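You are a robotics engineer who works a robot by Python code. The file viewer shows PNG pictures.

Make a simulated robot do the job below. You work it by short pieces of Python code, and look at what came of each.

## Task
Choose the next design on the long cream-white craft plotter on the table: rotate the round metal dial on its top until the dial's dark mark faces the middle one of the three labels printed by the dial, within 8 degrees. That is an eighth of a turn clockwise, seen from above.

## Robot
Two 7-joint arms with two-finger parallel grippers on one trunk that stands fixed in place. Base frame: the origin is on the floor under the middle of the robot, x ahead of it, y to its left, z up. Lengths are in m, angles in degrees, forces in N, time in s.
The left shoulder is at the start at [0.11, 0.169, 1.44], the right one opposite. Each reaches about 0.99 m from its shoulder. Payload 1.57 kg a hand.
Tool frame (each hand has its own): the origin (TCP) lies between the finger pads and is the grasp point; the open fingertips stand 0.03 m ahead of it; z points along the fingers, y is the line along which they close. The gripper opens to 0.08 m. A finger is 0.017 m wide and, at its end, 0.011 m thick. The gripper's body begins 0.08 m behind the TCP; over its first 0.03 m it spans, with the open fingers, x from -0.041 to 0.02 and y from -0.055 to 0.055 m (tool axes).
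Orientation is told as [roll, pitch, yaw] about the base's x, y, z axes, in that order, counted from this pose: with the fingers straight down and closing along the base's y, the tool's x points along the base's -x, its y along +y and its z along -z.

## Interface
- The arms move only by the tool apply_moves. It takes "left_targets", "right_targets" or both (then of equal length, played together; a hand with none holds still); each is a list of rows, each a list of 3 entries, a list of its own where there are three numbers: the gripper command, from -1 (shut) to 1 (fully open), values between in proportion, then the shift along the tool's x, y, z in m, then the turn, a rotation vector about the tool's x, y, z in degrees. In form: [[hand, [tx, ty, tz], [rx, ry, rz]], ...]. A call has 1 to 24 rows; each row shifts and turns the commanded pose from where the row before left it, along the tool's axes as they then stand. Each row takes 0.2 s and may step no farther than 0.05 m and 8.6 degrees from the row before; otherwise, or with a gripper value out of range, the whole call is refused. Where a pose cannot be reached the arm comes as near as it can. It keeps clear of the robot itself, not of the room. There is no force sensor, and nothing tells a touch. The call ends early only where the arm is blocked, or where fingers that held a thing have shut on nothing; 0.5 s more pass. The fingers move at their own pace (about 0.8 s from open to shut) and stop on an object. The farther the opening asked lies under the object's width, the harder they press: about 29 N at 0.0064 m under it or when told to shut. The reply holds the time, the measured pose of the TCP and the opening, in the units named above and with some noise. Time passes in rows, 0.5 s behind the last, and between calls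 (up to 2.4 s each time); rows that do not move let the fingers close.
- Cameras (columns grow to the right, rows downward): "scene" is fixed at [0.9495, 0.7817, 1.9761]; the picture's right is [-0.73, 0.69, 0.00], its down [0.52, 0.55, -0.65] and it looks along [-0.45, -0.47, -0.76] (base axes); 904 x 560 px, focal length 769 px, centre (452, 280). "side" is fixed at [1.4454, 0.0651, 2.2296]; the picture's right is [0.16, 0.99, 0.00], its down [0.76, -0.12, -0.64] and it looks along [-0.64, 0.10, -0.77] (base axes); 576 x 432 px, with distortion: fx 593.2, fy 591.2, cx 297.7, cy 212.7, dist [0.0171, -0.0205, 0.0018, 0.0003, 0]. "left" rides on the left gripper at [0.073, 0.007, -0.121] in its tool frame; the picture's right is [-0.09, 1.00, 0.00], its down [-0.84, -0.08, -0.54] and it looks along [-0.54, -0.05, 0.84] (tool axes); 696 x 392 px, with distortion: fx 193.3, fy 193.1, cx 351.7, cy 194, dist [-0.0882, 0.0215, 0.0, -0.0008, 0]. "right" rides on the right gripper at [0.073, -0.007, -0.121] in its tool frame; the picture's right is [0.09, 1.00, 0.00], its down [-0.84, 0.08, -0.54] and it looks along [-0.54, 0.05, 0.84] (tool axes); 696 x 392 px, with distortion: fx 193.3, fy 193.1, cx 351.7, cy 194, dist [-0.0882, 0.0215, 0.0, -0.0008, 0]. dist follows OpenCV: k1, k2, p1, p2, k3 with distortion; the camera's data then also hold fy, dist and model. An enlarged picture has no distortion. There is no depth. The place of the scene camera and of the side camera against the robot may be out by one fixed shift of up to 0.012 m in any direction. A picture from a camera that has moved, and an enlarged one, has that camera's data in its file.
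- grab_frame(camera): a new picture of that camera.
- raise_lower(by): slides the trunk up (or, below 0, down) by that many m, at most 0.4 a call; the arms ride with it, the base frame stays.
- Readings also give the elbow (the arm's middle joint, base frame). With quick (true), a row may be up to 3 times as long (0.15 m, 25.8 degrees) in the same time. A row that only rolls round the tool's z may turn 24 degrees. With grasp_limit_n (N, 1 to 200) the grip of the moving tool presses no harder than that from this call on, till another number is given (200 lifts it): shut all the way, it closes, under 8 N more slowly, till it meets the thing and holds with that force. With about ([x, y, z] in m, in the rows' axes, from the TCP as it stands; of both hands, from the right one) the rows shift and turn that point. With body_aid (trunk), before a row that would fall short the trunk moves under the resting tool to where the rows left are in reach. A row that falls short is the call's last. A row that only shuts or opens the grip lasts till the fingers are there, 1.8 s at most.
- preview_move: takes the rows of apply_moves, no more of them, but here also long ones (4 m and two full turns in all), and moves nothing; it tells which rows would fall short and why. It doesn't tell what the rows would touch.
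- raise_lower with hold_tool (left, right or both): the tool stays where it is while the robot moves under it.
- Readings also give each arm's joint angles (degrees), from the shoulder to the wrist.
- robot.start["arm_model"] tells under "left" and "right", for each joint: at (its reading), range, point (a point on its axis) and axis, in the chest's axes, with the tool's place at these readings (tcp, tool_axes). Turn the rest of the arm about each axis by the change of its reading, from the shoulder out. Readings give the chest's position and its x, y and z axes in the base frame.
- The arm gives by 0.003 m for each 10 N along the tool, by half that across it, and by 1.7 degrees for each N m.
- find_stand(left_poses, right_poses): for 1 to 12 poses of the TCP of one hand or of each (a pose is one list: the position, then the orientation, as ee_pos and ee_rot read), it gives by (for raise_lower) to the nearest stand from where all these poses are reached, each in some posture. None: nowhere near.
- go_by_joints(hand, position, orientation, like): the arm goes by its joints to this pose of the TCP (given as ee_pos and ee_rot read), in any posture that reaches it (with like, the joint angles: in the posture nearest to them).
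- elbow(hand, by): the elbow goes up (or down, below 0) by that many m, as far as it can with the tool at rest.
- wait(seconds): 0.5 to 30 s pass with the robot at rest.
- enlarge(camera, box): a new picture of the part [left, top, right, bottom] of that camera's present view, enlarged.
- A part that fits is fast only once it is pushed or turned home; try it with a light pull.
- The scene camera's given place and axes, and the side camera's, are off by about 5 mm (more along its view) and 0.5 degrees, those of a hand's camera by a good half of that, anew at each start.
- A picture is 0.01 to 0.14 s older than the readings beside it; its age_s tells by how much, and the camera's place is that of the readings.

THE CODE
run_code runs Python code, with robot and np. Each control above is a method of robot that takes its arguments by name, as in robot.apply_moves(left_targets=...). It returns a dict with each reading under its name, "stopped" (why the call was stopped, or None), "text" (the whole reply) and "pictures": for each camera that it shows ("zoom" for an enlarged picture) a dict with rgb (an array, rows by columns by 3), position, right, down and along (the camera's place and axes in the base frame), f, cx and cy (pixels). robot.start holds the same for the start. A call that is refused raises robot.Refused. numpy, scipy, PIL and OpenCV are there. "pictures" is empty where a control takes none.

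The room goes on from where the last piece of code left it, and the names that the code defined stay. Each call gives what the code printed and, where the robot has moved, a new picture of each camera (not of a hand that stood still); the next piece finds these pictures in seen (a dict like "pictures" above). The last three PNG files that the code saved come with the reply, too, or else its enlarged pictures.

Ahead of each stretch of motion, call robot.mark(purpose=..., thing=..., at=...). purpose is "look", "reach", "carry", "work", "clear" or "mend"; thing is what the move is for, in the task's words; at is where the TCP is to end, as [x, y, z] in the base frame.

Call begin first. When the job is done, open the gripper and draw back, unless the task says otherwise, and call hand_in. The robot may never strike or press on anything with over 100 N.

Request:
begin()

```text
The code runs in /workdir/runs/start0.
t: 0.0
left_ee_pos: [0.3771, 0.6793, 1.1556]
left_ee_rot: [0.0, 0.0, 0.1]
left_width: 0.0801
left_joint angles: [99.3, 35.8, -23.4, 3.1, 13.8, -37.9, -48.0]
left_elbow: [0.2441, 0.5312, 1.3882]
right_ee_pos: [0.6534, -0.167, 1.1874]
right_ee_rot: [-0.1, -0.1, -0.1]
right_width: 0.0799
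right_joint angles: [47.2, 37.4, -29.0, 4.6, 21.3, -39.5, 19.4]
right_elbow: [0.4707, -0.2324, 1.4056]
trunk travel left (down, up): [-0.754, 0.136]
chest position: [0.0028, 0.0006, 1.3555]
chest axes: [[1.0, 0.0, -0.0025], [0.0, 1.0, -0.0011], [0.0025, 0.0011, 1.0]]
at 0 s; pictures: scene, right, left, side
```

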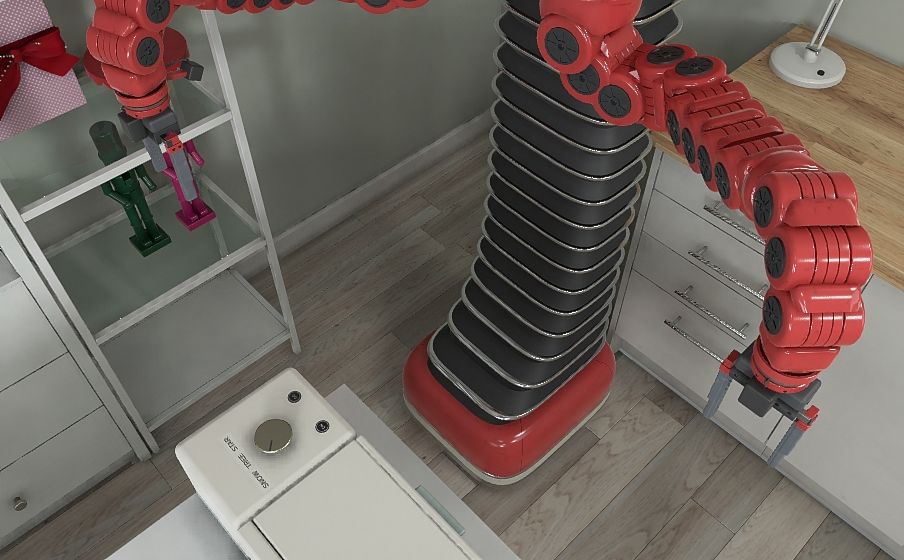

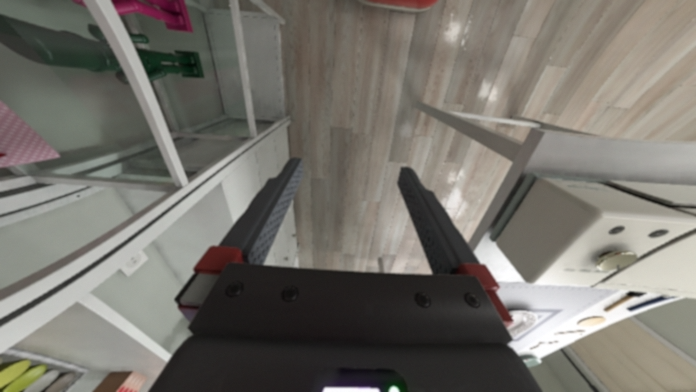

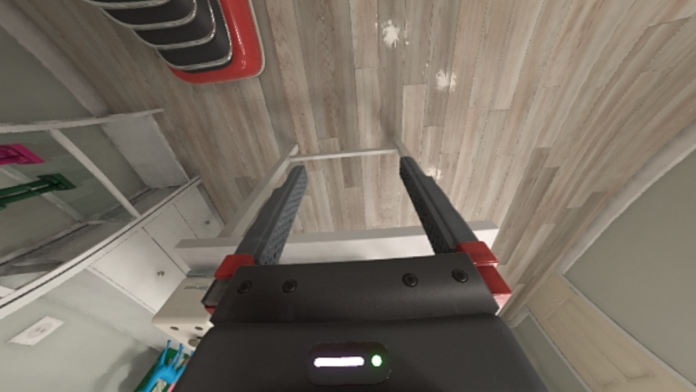

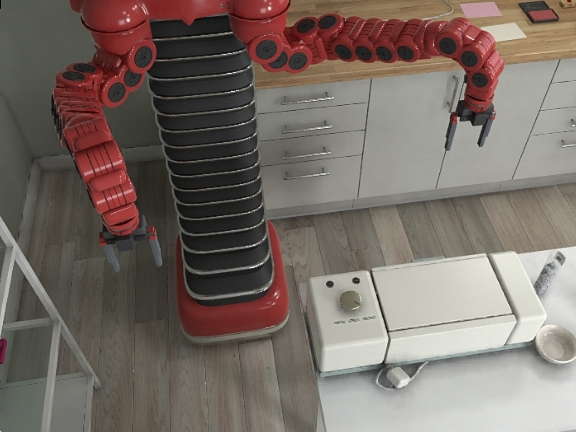

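```python
from PIL import Image
st=robot.start
print(st.keys())
for k,p in st['pictures'].items():
    print(k,{a:(b if a!='rgb' else b.shape) for a,b in p.items()})
z1=robot.enlarge(camera='scene',box=[200,370,350,500])
z2=robot.enlarge(camera='side',box=[305,265,400,340])
z3=robot.enlarge(camera='right',box=[560,210,690,300])
for i,z in enumerate([z1,z2,z3]):
    p=z['pictures']['zoom']
    print({a:(b if a!='rgb' else b.shape) for a,b in p.items()})
    Image.fromarray(p['rgb']).save(f'z{i}.png')
print(st['arm_model'])
```

```text
dict_keys(['stopped', 'text', 't', 'left_ee_pos', 'left_ee_rot', 'left_width', 'left_joint angles', 'left_elbow', 'right_ee_pos', 'right_ee_rot', 'right_width', 'right_joint angles', 'right_elbow', 'trunk travel left (down, up)', 'chest position', 'chest axes', 'pictures', 'arm_model'])
scene {'position': array([0.9495, 0.7817, 1.9761]), 'right': array([-0.7264,  0.6872,  0.    ]), 'down': array([ 0.5214,  0.5512, -0.6514]), 'along': array([-0.4477, -0.4732, -0.7587]), 'f': 769.3, 'cx': 452.0, 'cy': 280.0, 'age_s': 0.038, 'rgb': (560, 904, 3)}
right {'position': array([ 0.581 , -0.1752,  1.3081]), 'right': array([-9.200e-02,  9.957e-01, -2.000e-04]), 'down': array([0.8371, 0.0774, 0.5415]), 'along': array([ 0.5392,  0.0497, -0.8408]), 'f': 193.3, 'cx': 351.7, 'cy': 194.0, 'fy': 193.1, 'dist': array([-0.0882,  0.0215,  0.    , -0.0008,  0.    ]), 'model': 'radial', 'age_s': 0.029, 'rgb': (392, 696, 3)}
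left {'position': array([0.3041, 0.6845, 1.2779]), 'right': array([ 0.0899,  0.9959, -0.0018]), 'down': array([ 0.8374, -0.0746,  0.5414]), 'along': array([ 0.5392, -0.0501, -0.8408]), 'f': 193.3, 'cx': 351.7, 'cy': 194.0, 'fy': 193.1, 'dist': array([-0.0882,  0.0215,  0.    , -0.0008,  0.    ]), 'model': 'radial', 'age_s': 0.05, 'rgb': (392, 696, 3)}
side {'position': array([1.4454, 0.0651, 2.2296]), 'right': array([0.1593, 0.9872, 0.    ]), 'down': array([ 0.7555, -0.1219, -0.6438]), 'along': array([-0.6355,  0.1025, -0.7652]), 'f': 593.2, 'cx': 297.7, 'cy': 212.7, 'fy': 591.2, 'dist': array([ 0.0171, -0.0205,  0.0018,  0.0003,  0.    ]), 'model': 'radial', 'age_s': 0.061, 'rgb': (432, 576, 3)}
{'position': array([0.9495, 0.7817, 1.9761]), 'right': array([-0.7264,  0.6872,  0.    ]), 'down': array([ 0.5214,  0.5512, -0.6514]), 'along': array([-0.4477, -0.4732, -0.7587]), 'f': 3313.9, 'cx': 1214.5, 'cy': -387.7, 'age_s': 0.038, 'rgb': (560, 904, 3)}
{'position': array([1.4454, 0.0651, 2.2296]), 'right': array([0.1593, 0.9872, 0.    ]), 'down': array([ 0.7555, -0.1219, -0.6438]), 'along': array([-0.6355,  0.1025, -0.7652]), 'f': 3440.3, 'cx': -29.5, 'cy': -304.1, 'age_s': 0.061, 'rgb': (435, 576, 3)}
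{'position': array([ 0.581 , -0.1752,  1.3081]), 'right': array([-9.200e-02,  9.957e-01, -2.000e-04]), 'down': array([0.8371, 0.0774, 0.5415]), 'along': array([ 0.5392,  0.0497, -0.8408]), 'f': 754.3, 'cx': -794.1, 'cy': -66.3, 'age_s': 0.029, 'rgb': (390, 696, 3)}
{'left': {'at': [99.28, 35.78, -23.43, 3.1, 13.83, -37.92, -48.0], 'range': [[-141.0, 141.0], [-24.0, 37.0], [-36.0, 36.0], [-17.0, 37.0], [-164.0, 164.0], [-39.0, 39.0], [-172.0, 172.0]], 'point': [[0.1063, 0.1678, 0.086], [0.0925, 0.2551, -0.0638], [0.098, 0.3627, -0.0308], [0.2397, 0.5317, 0.0342], [0.2748, 0.5709, 0.0576], [0.3693, 0.6759, 0.0206], [0.3695, 0.676, -0.0394]], 'axis': [[-0.0025, -0.0011, 1.0], [2.9608, 0.4836, 0.0081], [0.0912, -0.5902, 1.9087], [3.1504, -2.3083, -0.8643], [-0.61, -0.6804, -0.4063], [2.2315, -2.0051, 0.0075], [-0.0043, -0.001, 1.0]], 'slides': [False, False, False, False, False, False, False], 'tcp': [0.3702, 0.6761, -0.1944], 'tool_axes': [[-1.0, -0.0011, -0.0043], [-0.0011, 1.0, 0.001], [0.0043, 0.001, -1.0]]}, 'right': {'at': [47.23, 37.35, -29.04, 4.58, 21.28, -39.53, 19.44], 'range': [[-141.0, 141.0], [-24.0, 37.0], [-36.0, 36.0], [-17.0, 37.0], [-164.0, 164.0], [-39.0, 39.0], [-172.0, 172.0]], 'point': [[0.1063, -0.171, 0.0856], [0.1681, -0.2372, -0.0602], [0.2565, -0.2917, -0.0195], [0.467, -0.2349, 0.0517], [0.5146, -0.2181, 0.0795], [0.6477, -0.1711, 0.0509], [0.648, -0.171, -0.0091]], 'axis': [[0.0025, 0.0011, -1.0], [-2.2022, -2.0372, -0.0079], [0.5147, -0.5492, -1.853], [0.5806, -3.7477, 1.272], [0.826, 0.2917, 0.4823], [0.9988, -2.8289, 0.0001], [0.0043, 0.0015, -1.0]], 'slides': [False, False, False, False, False, False, False], 'tcp': [0.6486, -0.1708, -0.1641], 'tool_axes': [[-1.0, -0.0001, -0.0043], [-0.0001, 1.0, 0.0015], [0.0043, 0.0015, -1.0]]}}
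at 0 s; pictures: z0.png, z1.png, z2.png
```

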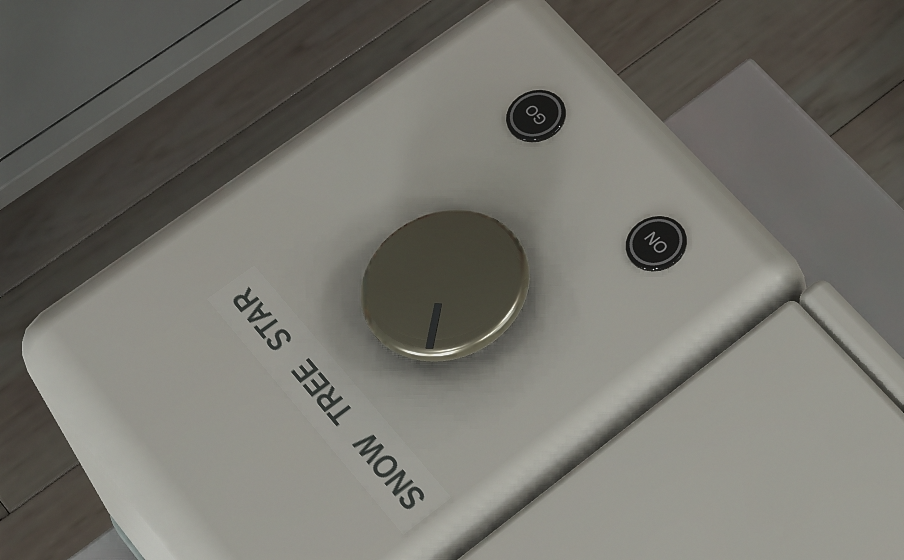

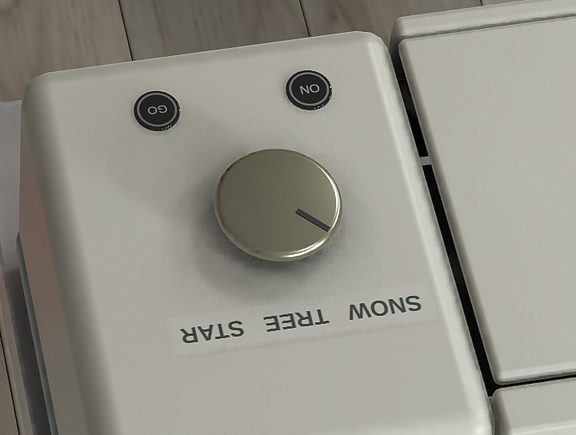

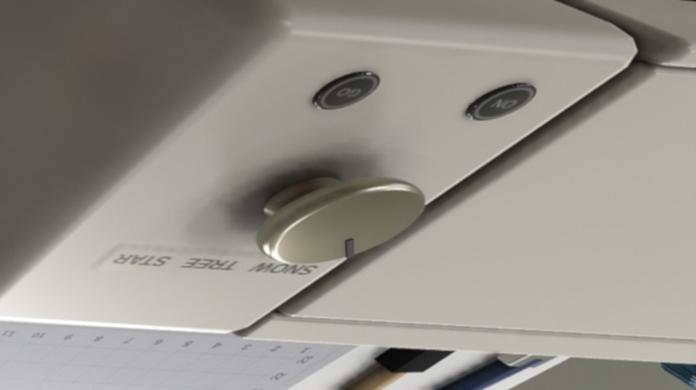

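```python
Z=[z['pictures']['zoom'] for z in (z1,z2,z3)]
def ray(p,u,v):
    d=p['along']+p['right']*(u-p['cx'])/p['f']+p['down']*(v-p['cy'])/p.get('fy',p['f'])
    return p['position'],d/np.linalg.norm(d)
def tri(rs):
    A=np.zeros((3,3));b=np.zeros(3)
    for o,d in rs:
        M=np.eye(3)-np.outer(d,d);A+=M;b+=M@o
    x=np.linalg.solve(A,b)
    return x,[round(float(np.linalg.norm(np.cross(x-o,d))),4) for o,d in rs]
def proj(p,X):
    d=np.asarray(X)-p['position']
    z=d@p['along']
    return np.stack([p['cx']+p['f']*(d@p['right'])/z,p['cy']+p.get('fy',p['f'])*(d@p['down'])/z],-1)
def onz(p,u,v,z):
    o,d=ray(p,u,v);return o+d*(z-o[2])/d[2]
pts={'GO':[(535.5,115),(156.5,109),(346,91)],
'ON':[(656,242),(309.5,89),(501,102)],
'min':[(437.5,303),(297,211),(349,239)],
'mout':[(430,348),(329.5,227.5),(350.5,255)],
'TREE':[(321,391),(296,321),(209,264)],
'STAR':[(262,318),(212,332),(141,260)],
'SNOW':[(389,471),(385,308),(282,268)]}
for k,v in pts.items():
    rs=[ray(p,*uv) for p,uv in zip(Z,v)]
    print(k,np.round(tri(rs)[0],4),tri(rs)[1],'| fixed only',np.round(tri(rs[:2])[0],4),tri(rs[:2])[1])
a=robot.enlarge(camera='scene',box=[235,405,310,465])
b=robot.enlarge(camera='side',box=[328,283,374,317])
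c=robot.enlarge(camera='right',box=[585,240,650,280])
ZZ=[z['pictures']['zoom'] for z in (a,b,c)]
for i,p in enumerate(ZZ):
    print(p['f'],p['cx'],p['cy']);Image.fromarray(p['rgb']).save(f'z{i}.png')
```

```text
GO [0.733  0.2498 1.113 ] [0.0047, 0.003, 0.0035] | fixed only [0.7318 0.251  1.1143] [0.0035, 0.0035]
ON [0.7331 0.3102 1.113 ] [0.0049, 0.0031, 0.0032] | fixed only [0.732  0.3111 1.1143] [0.0037, 0.0037]
min [0.7941 0.2905 1.1273] [0.0048, 0.0031, 0.003] | fixed only [0.7928 0.2914 1.1277] [0.0037, 0.0037]
mout [0.8035 0.3007 1.1273] [0.0044, 0.0029, 0.0031] | fixed only [0.8023 0.3018 1.1281] [0.0033, 0.0033]
TREE [0.8319 0.2825 1.1132] [0.0048, 0.0032, 0.0034] | fixed only [0.8304 0.2836 1.1135] [0.0037, 0.0037]
STAR [0.8315 0.251  1.1133] [0.0049, 0.0032, 0.0036] | fixed only [0.8298 0.2522 1.1134] [0.0037, 0.0037]
SNOW [0.8318 0.3163 1.113 ] [0.0048, 0.0031, 0.0034] | fixed only [0.8302 0.3173 1.1132] [0.0036, 0.0036]
7180.1 2127.3 -1166.7
7444.2 -380.3 -880.1
1678.6 -2177.1 -434.5
at 0 s; pictures: z0.png, z1.png, z2.png
```

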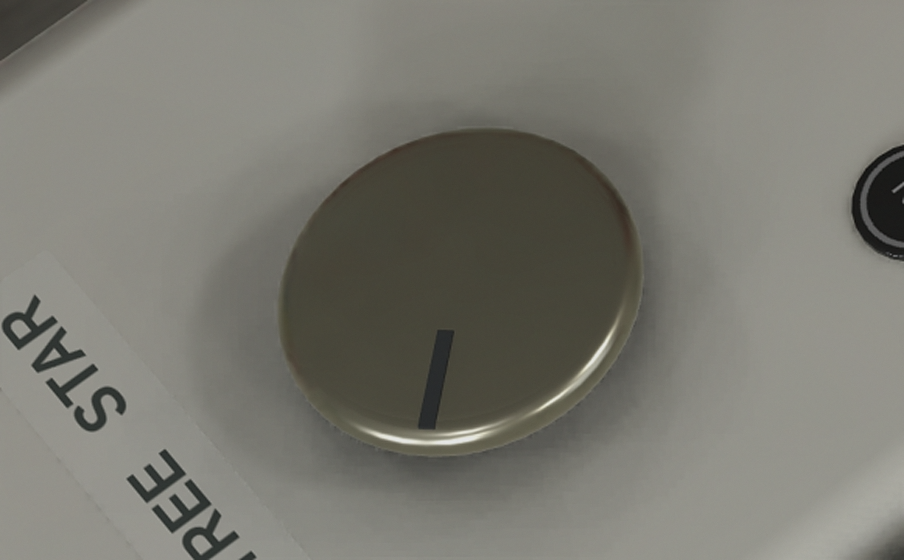

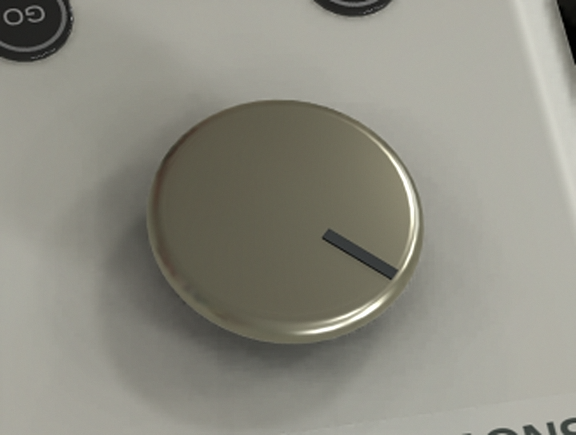

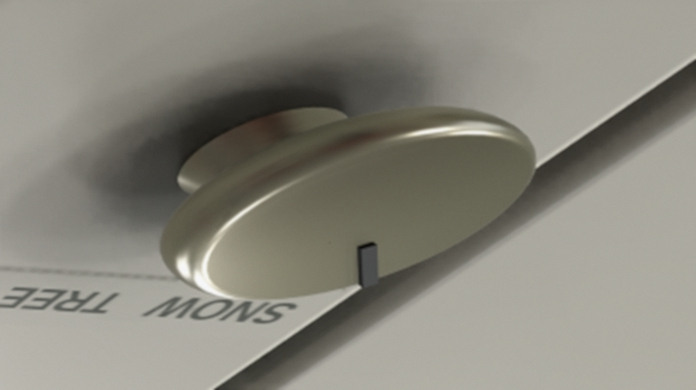

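```python
cs=[(461,292),(285.5,222),(348,202)]
rs=[ray(p,*uv) for p,uv in zip(ZZ,cs)]
print(tri(rs),tri(rs[:2]),tri(rs[1:]),tri([rs[0],rs[2]]))
C,_=tri(rs)
out=[[(278,315),(480,127),(644,268),(440,457),(330,186),(600,170),(580,398),(320,413)],
     [(147,213),(275,100),(424,228),(295,344),(190,128),(385,143),(385,313),(190,305)]]
from scipy.optimize import least_squares
for p,o in zip(ZZ,out):
    P=np.array([onz(p,u,v,C[2])[:2] for u,v in o])
    r=least_squares(lambda x:np.linalg.norm(P-x[:2],axis=1)-x[2],[C[0],C[1],.025])
    print(r.x,r.fun.round(4))
for p,(a,b) in zip(ZZ,[((446,330),(427,429)),((325,234),(396,276)),((366,244),(369,285))]):
    A=onz(p,*a,1.127);B=onz(p,*b,1.127);print(A,B,np.degrees(np.arctan2(*(B-A)[1::-1])))
for p,i in zip(Z,range(3)):
    print({k:onz(p,*v[i],1.113)[:2].round(4) for k,v in pts.items() if k[0]!='m'})
for yaw0 in (0,22.5,45,70,90):
    ps=[[C[0],C[1],z,0,0,y] for z in (1.148,1.21) for y in (yaw0,yaw0-45)]
    print(yaw0,'L',robot.find_stand(left_poses=ps)['text'])
    print(yaw0,'R',robot.find_stand(right_poses=ps)['text'])
```

```text
(array([0.7881219, 0.2851983, 1.1235056]), [0.0044, 0.003, 0.0024]) (array([0.78700871, 0.28591231, 1.12374434]), [0.0036, 0.0036]) (array([0.7907322 , 0.28688184, 1.12236697]), [0.0008, 0.0008]) (array([0.78638672, 0.28248086, 1.12386762]), [0.0028, 0.0028])
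[0.78355343 0.28283586 0.02444949] [-0.0006  0.0001 -0.0001  0.0005  0.0006 -0.0003  0.0001 -0.0003]
[0.79033553 0.28717849 0.02420406] [-0.0003  0.0003 -0.0003  0.0003  0.0002 -0.0001  0.0002 -0.0001]
[0.78915177 0.28882721 1.127     ] [0.79930888 0.2991606  1.127     ] 45.49293262618656
[0.79611546 0.29263112 1.127     ] [0.80620982 0.30279867 1.127     ] 45.20696099400737
[0.79584867 0.2874224  1.127     ] [0.80654588 0.29856068 1.127     ] 46.1572182004112
{'GO': array([0.7283, 0.2479]), 'ON': array([0.7283, 0.3081]), 'TREE': array([0.8271, 0.281 ]), 'STAR': array([0.8265, 0.2495]), 'SNOW': array([0.827, 0.315])}
{'GO': array([0.7348, 0.2523]), 'ON': array([0.7352, 0.3125]), 'TREE': array([0.8339, 0.285 ]), 'STAR': array([0.8334, 0.2536]), 'SNOW': array([0.8338, 0.3186])}
{'GO': array([0.735 , 0.2457]), 'ON': array([0.7348, 0.306 ]), 'TREE': array([0.8341, 0.2795]), 'STAR': array([0.8341, 0.2484]), 'SNOW': array([0.8338, 0.3131])}
0 L by: None
0 R by: None
22.5 L by: None
22.5 R by: None
45 L by: None
45 R by: None
70 L by: None
70 R by: None
90 L by: None
90 R by: None
at 0 s; pictures: scene, side
```

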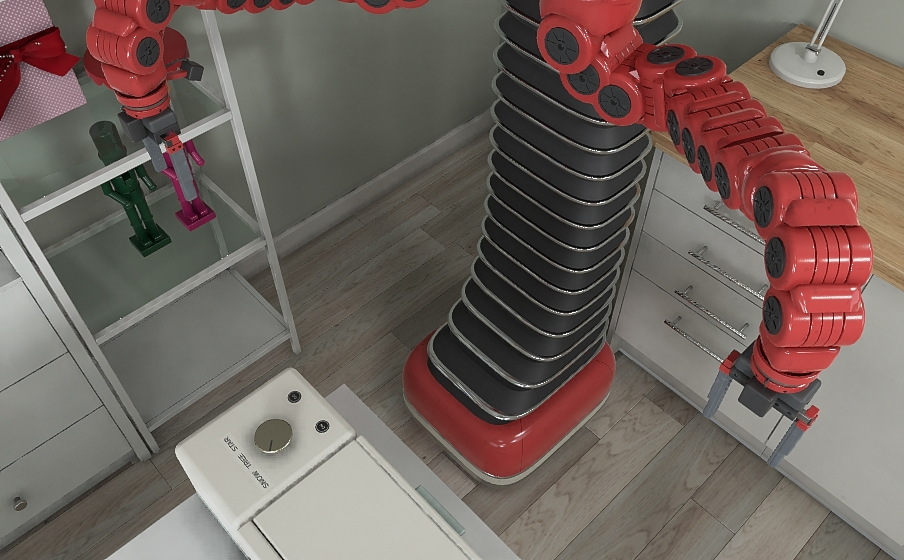

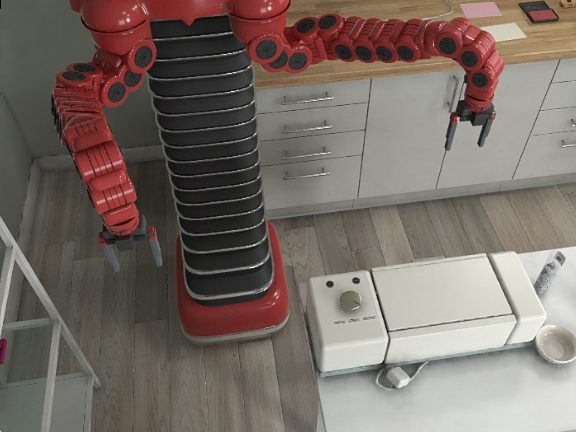

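```python
from scipy.spatial.transform import Rotation as Rot
R0=np.diag([-1.,1,-1])
def rpy2R(r): return Rot.from_euler('xyz',r,degrees=True).as_matrix()@R0
def R2rpy(R): return Rot.from_matrix(R@R0.T).as_euler('xyz',degrees=True)
def Rz(a): return Rot.from_euler('z',a,degrees=True).as_matrix()
def Ry(a): return Rot.from_euler('y',a,degrees=True).as_matrix()
C=np.array([0.789,0.284,1.1235])
az=np.degrees(np.arctan2(C[1]-.169,C[0]-.11));print(az)
for lean in (0,3,5,8,10,12,15,20,25,30,35,40):
    R=Rz(az)@Ry(-lean)@R0
    tip=np.array([C[0],C[1],1.119])
    p=tip-0.028*R[:,2]
    print(lean,p.round(3),robot.find_stand(left_poses=[list(p)+list(R2rpy(R))])['text'])
```

```text
9.612776284419926
0 [0.789 0.284 1.147] by: None
3 [0.788 0.284 1.147] by: None
5 [0.787 0.284 1.147] by: None
8 [0.785 0.283 1.147] by: None
10 [0.784 0.283 1.147] by: None
12 [0.783 0.283 1.146] by: None
15 [0.782 0.283 1.146] by: 0.0
20 [0.78  0.282 1.145] by: 0.0
25 [0.777 0.282 1.144] by: 0.0
30 [0.775 0.282 1.143] by: 0.0
35 [0.773 0.281 1.142] by: 0.0
40 [0.771 0.281 1.14 ] by: 0.0
at 0 s; pictures: scene, side
```

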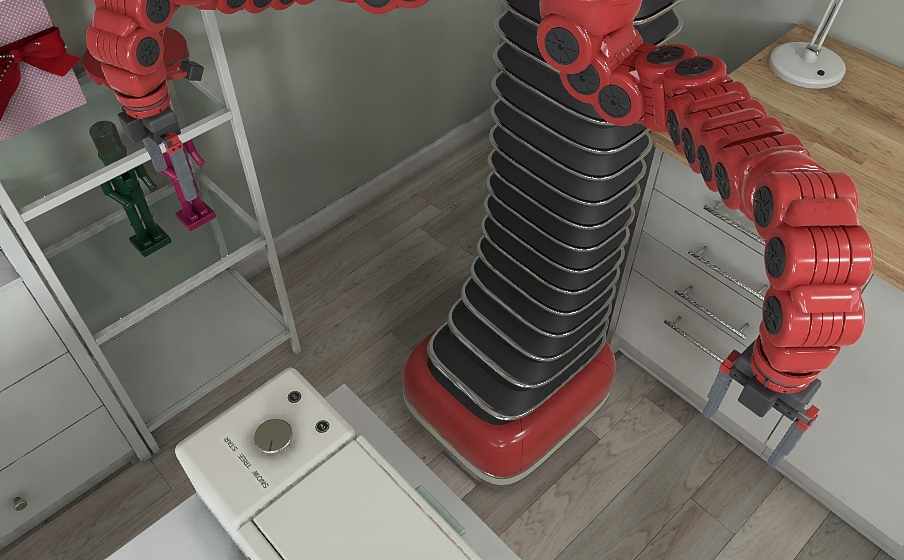

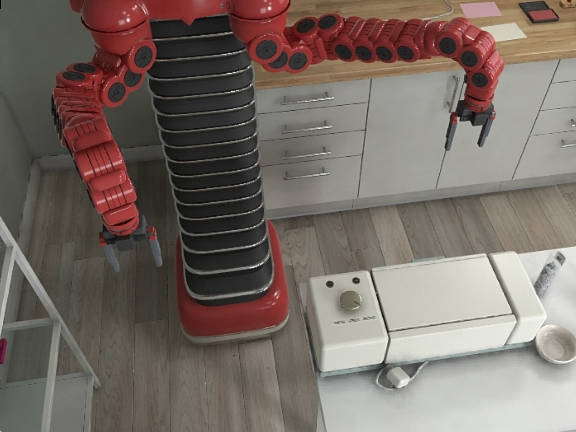

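```python
from scipy.spatial.transform import Slerp
def rows_from(p,R,poses):
    rows=[]
    for g,q,Q in poses:
        rows.append([float(g),[float(x) for x in R.T@(q-p)],[float(x) for x in Rot.from_matrix(R.T@Q).as_rotvec(degrees=True)]])
        p,R=q,Q
    return rows
p0=np.array(st['left_ee_pos']);Rs=rpy2R(st['left_ee_rot'])
def grasp(lean,yaw,tipz=1.119,c=C):
    R=Rz(yaw)@Ry(-lean)@R0
    # the tool axis passes through the dial's axis at rim height
    s=(c[2]-tipz)/np.cos(np.radians(lean))
    tip=c+s*R[:,2]
    return tip-0.03*R[:,2],R
for lean in (16,18,20,22,25):
  for y0 in (22.5,32,42):
    pg,Rg=grasp(lean,y0)
    poses=[(1,pg-0.05*Rg[:,2],Rg),(1,pg,Rg)]+[(1,*grasp(lean,y0-a)) for a in np.linspace(5,50,10)]
    pe,Re=grasp(lean,y0-45);poses.append((1,pe-0.08*Re[:,2],Re))
    r=robot.preview_move(left_targets=rows_from(p0,Rs,poses))
    print(lean,y0,r['text'][:500])
```

```text
16 22.5 left hand would fall short: row 11, 12, 13 (row 11: the arm can't take that pose from this posture; short by 0.003 m and 6.0 degrees; the last pose is in reach with the trunk moved by 0.05 m; with body_aid the robot looks for a place from which the rows are in reach)
16 32 every row is in reach
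16 42 left hand would fall short: row 1, 2, 3 (row 1: joint 2 at its end (1 is at the shoulder); short by 0.008 m and 1.0 degrees; another posture of the arm reaches the last pose; with body_aid the robot looks for a place from which the rows are in reach)
18 22.5 every row is in reach
18 32 every row is in reach
18 42 every row is in reach
20 22.5 every row is in reach
20 32 every row is in reach
20 42 left hand would fall short: row 1 (row 1: joint 3, 6 at its end (1 is at the shoulder); short by 0.323 m and 26.0 degrees; another posture of the arm reaches the last pose; with body_aid the robot looks for a place from which the rows are in reach)
22 22.5 left hand would fall short: row 1 (row 1: joint 3, 6 at its end (1 is at the shoulder); short by 0.323 m and 18.0 degrees; another posture of the arm reaches the last pose; with body_aid the robot looks for a place from which the rows are in reach)
22 32 left hand would fall short: row 1 (row 1: joint 3, 6 at its end (1 is at the shoulder); short by 0.367 m and 25.0 degrees; another posture of the arm reaches the last pose; with body_aid the robot looks for a place from which the rows are in reach)
22 42 left hand would fall short: row 1 (row 1: joint 3, 6 at its end (1 is at the shoulder); short by 0.388 m and 31.0 degrees; another posture of the arm reaches the last pose; with body_aid the robot looks for a place from which the rows are in reach)
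25 22.5 left hand would fall short: row 1, 2 (row 1: joint 3, 6 at its end (1 is at the shoulder); short by 0.379 m and 23.0 degrees; another posture of the arm reaches the last pose; with body_aid the robot looks for a place from which the rows are in reach)
25 32 left hand would fall short: row 1, 2, 3, 4, 5 (row 1: joint 3, 6 at its end (1 is at the shoulder); short by 0.401 m and 28.0 degrees; another posture of the arm reaches the last pose; with body_aid the robot looks for a place from which the rows are in reach)
25 42 left hand would fall short: row 1, 2, 3, 4, 5, 6, 7 (row 1: joint 3, 6 at its end (1 is at the shoulder); short by 0.418 m and 35.0 degrees; another posture of the arm reaches the last pose; with body_aid the robot looks for a place from which the rows are in reach)
at 0 s; pictures: scene, side
```

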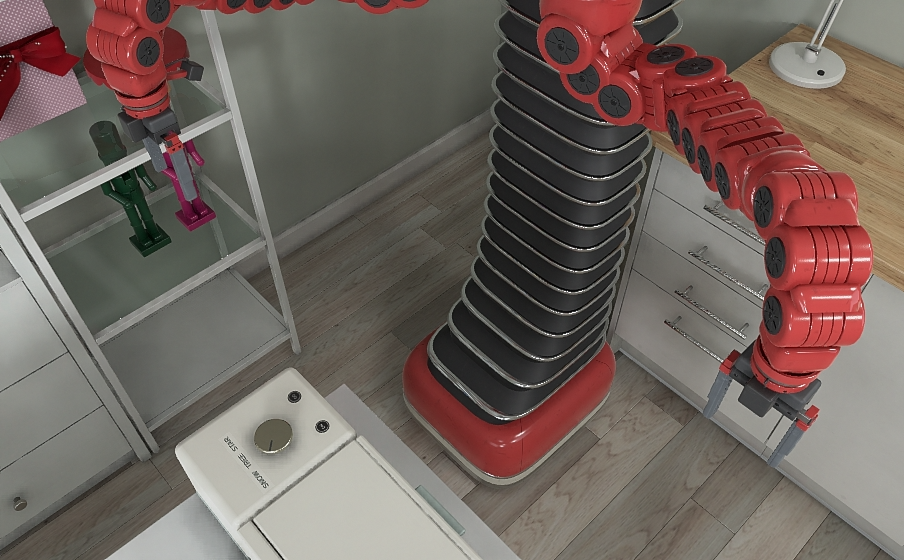

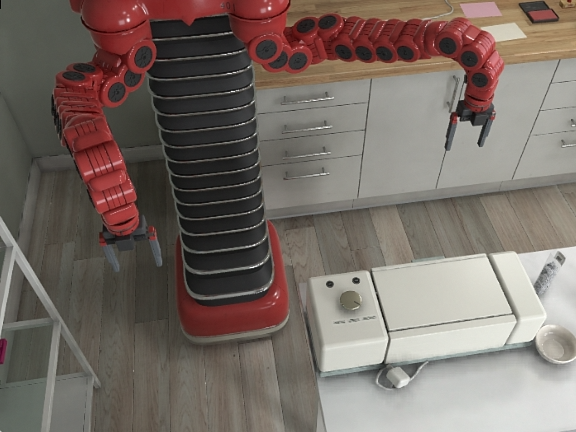

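```python
M=st['arm_model']['left']
chest=np.array(st['chest position']);CA=np.array(st['chest axes']).T
def fk(q,chest=chest,CA=CA):
    R=np.eye(3);t=np.zeros(3)
    for i in range(7):
        ax=np.array(M['axis'][i]);pt=np.array(M['point'][i])
        Ri=Rot.from_rotvec(ax*np.radians(q[i]-M['at'][i])).as_matrix()
        t=t+R@(pt-Ri@pt);R=R@Ri
    return chest+CA@(R@np.array(M['tcp'])+t),CA@R@np.array(M['tool_axes']).T
print(fk(M['at']))
from scipy.optimize import minimize
rg=np.array(M['range']);mult=np.linalg.norm(M['axis'],axis=1)
off=p0-fk(M['at'])[0]
def best(p,R,q0):
    def eq(x):
        a,B=fk(x[:7]);return np.r_[(a+off-p)*100,Rot.from_matrix(B@R.T).as_rotvec()*20]
    cons=[{'type':'eq','fun':eq},{'type':'ineq','fun':lambda x:np.r_[(x[:7]-rg[:,0])*mult-x[7],(rg[:,1]-x[:7])*mult-x[7]]}]
    r=minimize(lambda x:-x[7],np.r_[q0,0],constraints=cons,method='SLSQP',options={'maxiter':200})
    return r.x.round(1),round(float(np.abs(eq(r.x)).max()),3)
for lean in (16,18,20,22):
    for y in (32,10,-13):
        pg,Rg=grasp(lean,y)
        print(lean,y,best(pg,Rg,[20,30,0,0,0,-30,0]),best(pg-.06*Rg[:,2],Rg,[20,30,0,0,0,-30,0]))
```

```text
(array([0.372514  , 0.67648616, 1.15943079]), array([[-1.00001075e+00, -1.09750000e-03,  1.80000000e-03],
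       [-1.10473000e-03,  1.00000110e+00, -1.00000000e-04],
       [-1.79879000e-03, -9.72500000e-05, -1.00001185e+00]]))
16 32 (array([ 1.37000000e+01,  3.14000000e+01, -4.00000000e+00,  7.70000000e+00,
       -6.60000000e+00, -3.68000000e+01,  2.33000000e+01, -4.14901161e+13]), 0.39) (array([ 13.1,  34. ,  -3.9,   6.7,  -6. , -38.1,  23.5,   2.8]), 0.0)
16 10 (array([ 16.6,  32.5,  -3.6,   5.5,   0.8, -34.5,   1. ,  13.6]), 0.0) (array([  4.4,  34.6,   5. ,   5.5,  -1.2, -36.6,  -5. ,   7.2]), 0.0)
16 -13 (array([ 1.84000000e+01,  3.13000000e+01, -2.40000000e+00,  7.70000000e+00,
        7.90000000e+00, -3.67000000e+01, -2.27000000e+01, -5.42809384e+14]), 0.323) (array([ 19.1,  33.8,  -2.3,   7. ,   9.1, -38.3, -22.7,   2.1]), 0.0)
18 32 (array([  6.6,  32.3,   0.9,   5.7,  -7.5, -34.3,  20.8,  14.2]), 0.0) (array([ -1.4,  34.3,   5.9,   5.9,  -9.7, -36.3,  17. ,   8. ]), 0.0)
18 10 (array([  1.8,  32.2,   7.1,   6. ,   0.3, -34.2,  -6.1,  14.5]), 0.0) (array([ -4. ,  34.4,  10.8,   6.2,  -2.5, -36.4,  -9.1,   7.9]), 0.0)
18 -13 (array([ 25.6,  32.3,  -7.3,   5.7,   9.1, -34.3, -20.4,  14.1]), 0.0) (array([ 33.8,  34.5, -12.1,   6.1,  13. , -36.5, -16.3,   7.6]), 0.0)
20 32 (array([ -2.1,  31.9,   6.9,   6.3,  -8.3, -33.9,  17. ,  15.2]), 0.0) (array([ -8.6,  34. ,  10.5,   6.6, -11.4, -36. ,  13.9,   8.9]), 0.0)
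20 10 (array([ -4. ,  31.9,  11.4,   6.6,   0.9, -33.9,  -8.7,  15.3]), 0.0) (array([ -9.8,  34.1,  14.9,   6.8,  -2.7, -36.1, -11.8,   8.6]), 0.0)
20 -13 (array([ 34.3,  32. , -13.3,   6.4,   9.7, -34. , -16.7,  15.1]), 0.0) (array([ -0.7,  34.4,  12.3,   5.9,   6.8, -36.4, -33.9,   7.7]), 0.0)
22 32 (array([ -7.4,  31.6,  10.5,   6.9,  -8.5, -33.6,  14.9,  16.3]), 0.0) (array([-14. ,  33.7,  13.9,   7.2, -12.2, -35.7,  11.8,   9.9]), 0.0)
22 10 (array([ -8.5,  31.6,  14.7,   7.1,   1.9, -33.6, -10.6,  16.3]), 0.0) (array([-14.5,  33.9,  18.2,   7.4,  -2.2, -35.9, -13.8,   9.4]), 0.0)
22 -13 (array([ 39.6,  31.6, -17. ,   7. ,   9.6, -33.6, -14.6,  16.1]), 0.0) (array([ -5.4,  34.3,  16. ,   6.3,   7.6, -36.3, -36.4,   8.2]), 0.0)
at 0 s; pictures: none, as the robot has not moved
```

```python
LEAN,Y0=18,32
pg,Rg=grasp(LEAN,Y0)
pp=pg-0.045*Rg[:,2]
sh=np.array([.11,.169])
def pol(p): d=p[:2]-sh;return np.hypot(*d),np.arctan2(d[1],d[0])
(r0,a0),(r1,a1)=pol(p0),pol(pp)
sl=Slerp([0,1],Rot.from_matrix([Rs,Rg]))
w=np.array([.3,.6,.85]+[1]*9+[.85,.6,.35,.15]);S=np.cumsum(w)/w.sum();S[-1]=1
app=[]
for s in S:
    r=r0+(r1-r0)*s;a=a0+(a1-a0)*s
    z=p0[2]+(pp[2]-p0[2])*np.sin(min(1,s/0.6)*np.pi/2)+0.006*np.sin(np.pi*s)
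    app.append((1-0.25*s,np.r_[sh+r*np.array([np.cos(a),np.sin(a)]),z],sl(s).as_matrix()))
rows=rows_from(p0,Rs,app)
print(max(np.linalg.norm(r[1]) for r in rows));print(np.round([a[1] for a in app],3))
full=app+[(.75,pg,Rg)]+[(.75,*grasp(LEAN,Y0-a)) for a in (8,16,24,32,40,48)]
pv=robot.preview_move(left_targets=rows_from(p0,Rs,full))['text'];print(pv)
if pv.startswith('every row'):
    robot.mark(purpose='reach',thing='round metal dial',at=[float(x) for x in pp])
    r=robot.apply_moves(left_targets=rows);print(r['text'],r['stopped'])
    cp,cR=pp,Rg;print(pp,R2rpy(Rg))
```

```text
0.04837518862045185
[[0.389 0.675 1.158]
 [0.414 0.666 1.163]
 [0.448 0.651 1.17 ]
 [0.487 0.631 1.178]
 [0.525 0.607 1.185]
 [0.561 0.581 1.19 ]
 [0.596 0.551 1.194]
 [0.629 0.518 1.196]
 [0.659 0.483 1.196]
 [0.687 0.445 1.195]
 [0.713 0.404 1.194]
 [0.735 0.362 1.193]
 [0.752 0.324 1.192]
 [0.763 0.296 1.191]
 [0.768 0.28  1.191]
 [0.771 0.272 1.19 ]]
every row is in reach
t: 4.5
left_ee_pos: [0.7651, 0.2726, 1.1924]
left_ee_rot: [0.1, -18.1, 31.9]
left_width: 0.07
left_joint angles: [28.5, 33.6, -15.2, 5.8, -4.9, -35.8, 32.2]
left_elbow: [0.5067, 0.236, 1.3769]
right_ee_pos: [0.6547, -0.1698, 1.1872]
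right_ee_rot: [-0.1, 0.0, -0.1]
right_width: 0.0799
right_joint angles: [47.5, 37.3, -29.2, 4.7, 21.2, -39.6, 19.6]
right_elbow: [0.4717, -0.2329, 1.404]
left joints allow a turn about the tool's z of: [200.0, -150.0]
trunk travel left (down, up): [-0.754, 0.136]
chest position: [0.0055, 0.0002, 1.3545]
chest axes: [[1.0, -0.0001, -0.0036], [0.0, 1.0, -0.0001], [0.0036, 0.0001, 1.0]] None
[0.77058537 0.27249326 1.19032924] [  0. -18.  32.]
at 4 s; pictures: scene, left, side
```

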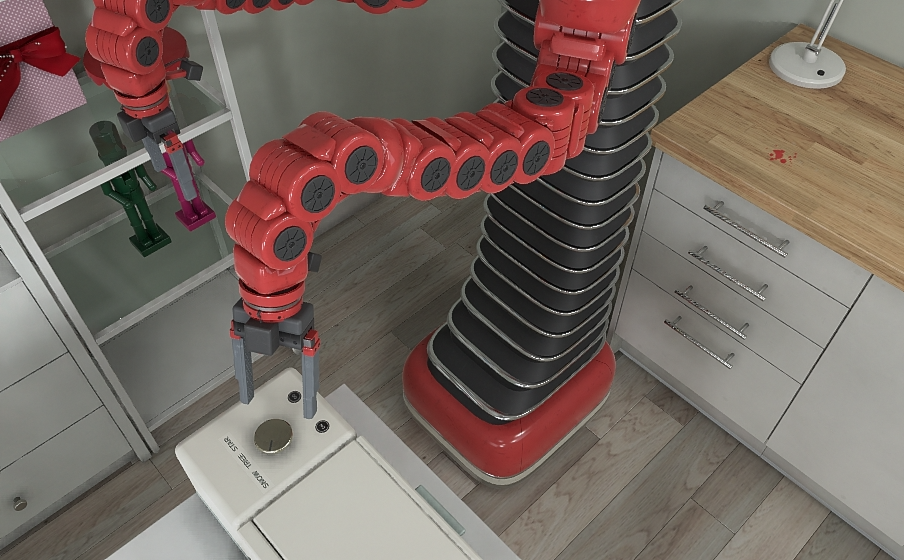

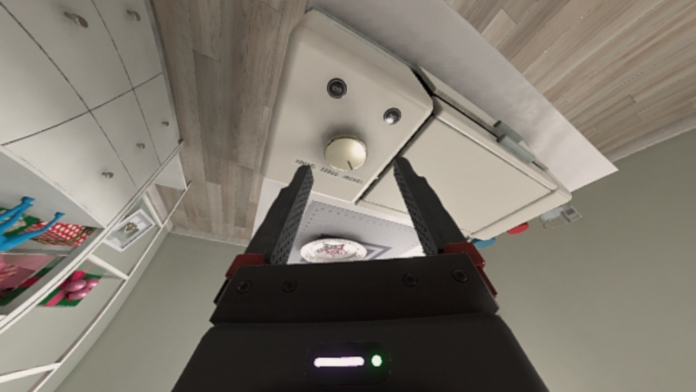

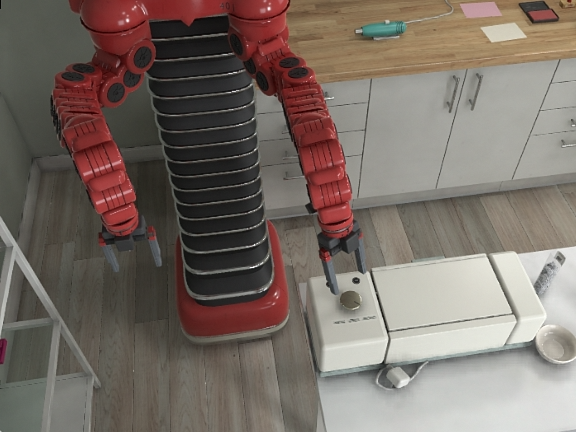

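```python
a=robot.enlarge(camera='scene',box=[205,365,355,480])
b=robot.enlarge(camera='side',box=[305,255,400,330])
c=robot.enlarge(camera='left',box=[260,70,440,195])
print(c['text'])
Z2=[z['pictures']['zoom'] for z in (a,b,c)]
for i,p in enumerate(Z2):
    print(p['f'],p['cx'],p['cy'],p['position']);Image.fromarray(p['rgb']).save(f'z{i}.png')
for i in range(4):
    g=robot.grab_frame(camera='left');print(g.get('t'),g.get('left_ee_pos'),g['pictures']['left']['position'])
```

```text
2.95 times; it has an f, cx and cy of its own
3746.1 1289.6 -413.9 [0.9495 0.7817 1.9761]
3436.5 -29.1 -245.5 [1.4454 0.0651 2.2296]
570.8 352.8 386.5 [0.6708 0.2214 1.2866]
None None [0.6708 0.2214 1.2866]
None None [0.6708 0.2214 1.2866]
None None [0.6708 0.2214 1.2866]
None None [0.6708 0.2214 1.2866]
at 4 s; pictures: z0.png, z1.png, z2.png
```

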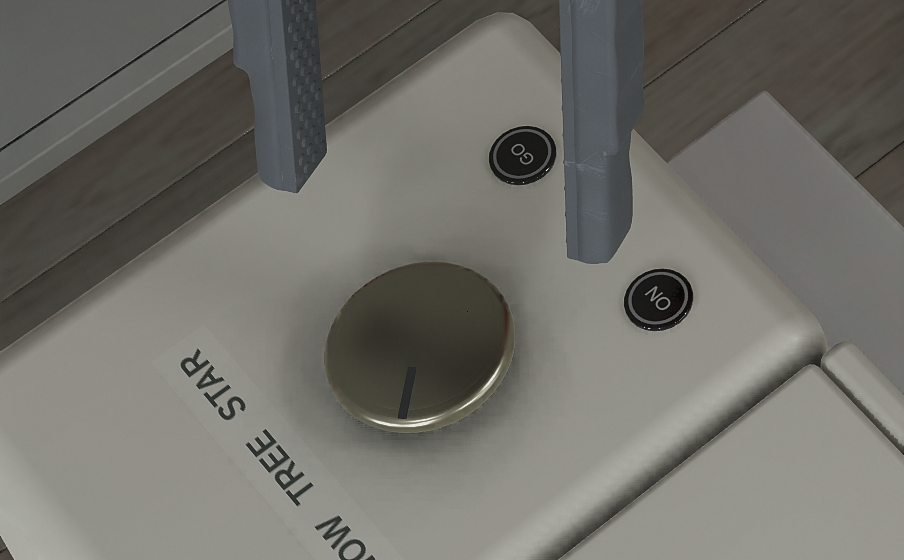

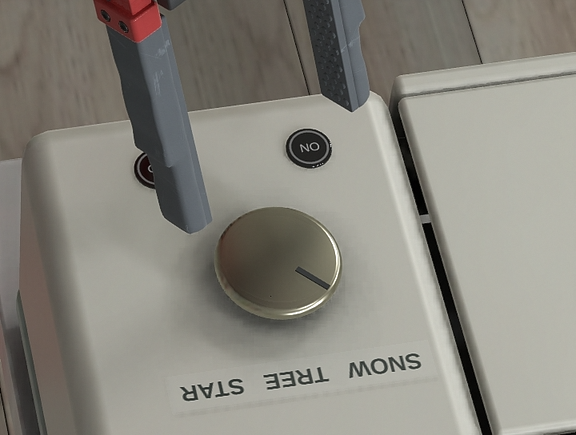

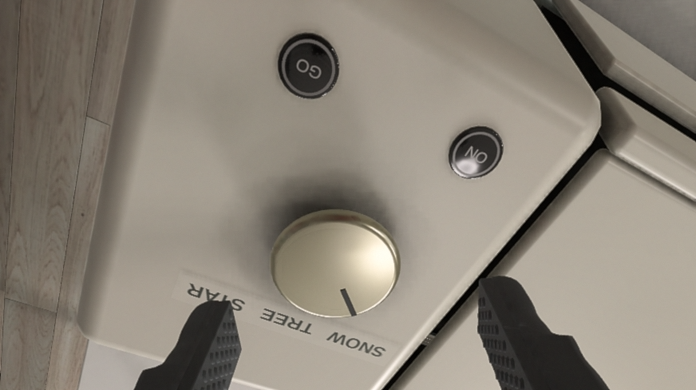

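```python
pm=np.array(r['left_ee_pos']);Rm=rpy2R(r['left_ee_rot'])
# cams: 0 scene 1 side 2 right(start) 3 left(now)
obs=[]
for k,v in pts.items():
    if k[0]!='m':
        for i in range(3): obs.append((k,i,Z[i],v[i]))
for i,(a_,b_) in enumerate([((446,330),(427,429)),((325,234),(396,276)),((368,245),(370,285))]):
    obs+= [('min',i,ZZ[i],a_),('mout',i,ZZ[i],b_),('C',i,ZZ[i],cs[i])]
for k,uv in {'GO':(308.5,67),'ON':(476,154),'min':(342.5,289.5),'mout':(353,315),'TREE':(286,320),'SNOW':(355,344),'STAR':(215,297),'C':(335.5,265)}.items(): obs.append((k,3,Z2[2],uv))
fo=[((-1,-1),0,(297,192)),((1,-1),0,(326,153)),((-1,1),0,(568,257)),((-1,1),1,(353,111)),((1,1),1,(322,94)),((-1,-1),1,(211,222)),
((1,-1),3,(229,301)),((-1,-1),3,(241,349)),((1,1),3,(480,279)),((-1,1),3,(477,328))]
names=sorted({o[0] for o in obs})
X0=np.array([tri([ray(o[2],*o[3]) for o in obs if o[0]==n])[0] for n in names])
def adj(p,d):
    Q=Rot.from_rotvec(d[3:]).as_matrix();q=dict(p);q['position']=p['position']+d[:3]
    for k in('right','down','along'):q[k]=Q@p[k]
    return q
def res(x,verbose=False):
    D=x[:24].reshape(4,6);hw=x[24];X=x[25:].reshape(-1,3);o_=[]
    for n,i,p,uv in obs:
        q=adj(p,D[i]);P=X[names.index(n)];e=(proj(q,P)-uv)*((P-q['position'])@q['along'])/q['f'];o_+=list(e/0.0004)
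        if verbose:print(n,i,(e*1000).round(1))
    for (sx,sy),i,uv in fo:
        q=adj(Z2[min(i,2)],D[i]);P=pm+Rm@np.array([sx*hw,sy*.035,.03]);e=(proj(q,P)-uv)*((P-q['position'])@q['along'])/q['f'];o_+=list(e/0.0005)
        if verbose:print((sx,sy),i,(e*1000).round(1))
    sg=np.array([[.008]*3+[.009]*3]*2+[[.004]*3+[.005]*3]+[[.003]*3+[.005]*3])
    return np.r_[o_,(D/sg).ravel()]
s_=least_squares(res,np.r_[np.zeros(24),.007,X0.ravel()],x_scale=.001)
res(s_.x,True)
print(s_.x[:24].reshape(4,6).round(4),s_.x[24])
XX=dict(zip(names,s_.x[25:].reshape(-1,3)))
cov=np.linalg.inv(s_.jac.T@s_.jac);sd=np.sqrt(np.diag(cov))[25:].reshape(-1,3)
for n,e in zip(names,sd):print(n,XX[n].round(4),e.round(4))
print(fk(r['left_joint angles'],np.array(r['chest position']),np.array(r['chest axes']).T)[0])
```

```text
GO 0 [-0.1 -0. ]
GO 1 [0.2 0.4]
GO 2 [0.2 0. ]
ON 0 [-0.1  0.2]
ON 1 [0. 0.]
ON 2 [0.1 0.1]
TREE 0 [0.1 0.1]
TREE 1 [-0.2  0.1]
TREE 2 [ 0.1 -0.2]
STAR 0 [-0.1  0.1]
STAR 1 [-0.1  0.2]
STAR 2 [ 0.3 -0.2]
SNOW 0 [-0.1  0. ]
SNOW 1 [-0.2  0.2]
SNOW 2 [ 0.1 -0. ]
min 0 [-0.1  0.1]
mout 0 [-0.2 -0.1]
C 0 [ 0.5 -0.3]
min 1 [ 0.2 -0.1]
mout 1 [ 0.1 -0.1]
C 1 [ 0.2 -0.6]
min 2 [-0.   0.1]
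mout 2 [-0.1 -0.1]
C 2 [-0.7  0.3]
GO 3 [-0.2 -0.3]
ON 3 [-0.1 -0.3]
min 3 [-0.2 -0.2]
mout 3 [0.2 0.1]
TREE 3 [-0.1  0.3]
SNOW 3 [ 0.2 -0. ]
STAR 3 [-0.2 -0.1]
C 3 [0.2 0.4]
(-1, -1) 0 [0.4 0.3]
(1, -1) 0 [0.4 0.1]
(-1, 1) 0 [-0.7 -0.3]
(-1, 1) 1 [-0.7  0.5]
(1, 1) 1 [-0.2  0.1]
(-1, -1) 1 [ 0.6 -0.7]
(1, -1) 3 [ 0.7 -0.2]
(-1, -1) 3 [ 0.3 -0.3]
(1, 1) 3 [-0.6  0.2]
(-1, 1) 3 [-0.2  0.4]
[[ 0.0018 -0.0113 -0.0114  0.0029 -0.0056 -0.0009]
 [-0.0105  0.0005 -0.0098 -0.0047 -0.0052  0.0004]
 [ 0.0039  0.0052 -0.0046 -0.0014  0.0057 -0.0029]
 [ 0.0013 -0.0001 -0.0021 -0.0002 -0.0004  0.0016]] 0.007799025886342311
C [0.7913 0.2805 1.1197] [0.0003 0.0003 0.0005]
GO [0.7372 0.2456 1.1093] [0.0004 0.0004 0.0005]
ON [0.7373 0.3051 1.1093] [0.0004 0.0004 0.0005]
SNOW [0.8347 0.3112 1.1089] [0.0004 0.0004 0.0005]
STAR [0.8343 0.2469 1.1092] [0.0004 0.0004 0.0005]
TREE [0.8346 0.2779 1.109 ] [0.0004 0.0004 0.0005]
min [0.7973 0.2859 1.1233] [0.0003 0.0003 0.0005]
mout [0.8073 0.2958 1.1233] [0.0003 0.0003 0.0005]
[0.76888499 0.26781807 1.1776654 ]
at 4 s; pictures: none, as the robot has not moved
```

```python
D=s_.x[:24].reshape(4,6)
C=np.array([0.7913,0.2803,1.1197])
pg,Rg=grasp(LEAN,Y0,1.115,C)
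cp=pm.copy()
poses=[]
dl=pg-cp;ax=Rg[:,2];lat=dl-ax*(dl@ax)
for s,l in zip((.2,.5,.75,.92,1),(.35,.75,1,1,1)):
    poses.append((.75,cp+lat*l+ax*(dl@ax)*s,Rg))
rows=rows_from(cp,cR,poses)
pv=robot.preview_move(left_targets=rows_from(cp,cR,poses+[(.75,*grasp(LEAN,Y0-a,1.115,C)) for a in (8,16,24,32,40,48)]))['text'];print(pv)
if pv.startswith('every row'):
    robot.mark(purpose='reach',thing='round metal dial',at=[float(x) for x in pg])
    r=robot.apply_moves(left_targets=rows);print(r['text'],r['stopped']);cp,cR=pg,Rg;print(pg)
    def look():
        a=robot.enlarge(camera='scene',box=[205,375,355,490])
        b=robot.enlarge(camera='side',box=[305,262,400,337])
        c=robot.enlarge(camera='left',box=[270,110,440,215])
        Z3=[z['pictures']['zoom'] for z in (a,b,c)]
        for i,p in enumerate(Z3): Image.fromarray(p['rgb']).save(f'z{i}.png')
        return Z3
    Z3=look()
```

```text
every row is in reach
t: 6.0
left_ee_pos: [0.7886, 0.2747, 1.1438]
left_ee_rot: [0.0, -17.9, 32.1]
left_width: 0.07
left_joint angles: [14.3, 32.8, -6.0, 3.8, -7.1, -32.4, 27.9]
left_elbow: [0.527, 0.2191, 1.3542]
right_ee_pos: [0.6546, -0.1701, 1.1871]
right_ee_rot: [-0.1, 0.0, -0.1]
right_width: 0.0799
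right_joint angles: [47.6, 37.3, -29.2, 4.7, 21.2, -39.7, 19.6]
right_elbow: [0.4697, -0.2341, 1.405]
left joints allow a turn about the tool's z of: [200.0, -150.0]
trunk travel left (down, up): [-0.754, 0.136]
chest position: [0.0056, 0.0001, 1.3544]
chest axes: [[1.0, 0.0, -0.0036], [0.0, 1.0, 0.0], [0.0036, 0.0, 1.0]] None
[0.78473324 0.27619663 1.1435317 ]
at 6 s; pictures: scene, left, side, z0.png, z1.png, z2.png
```

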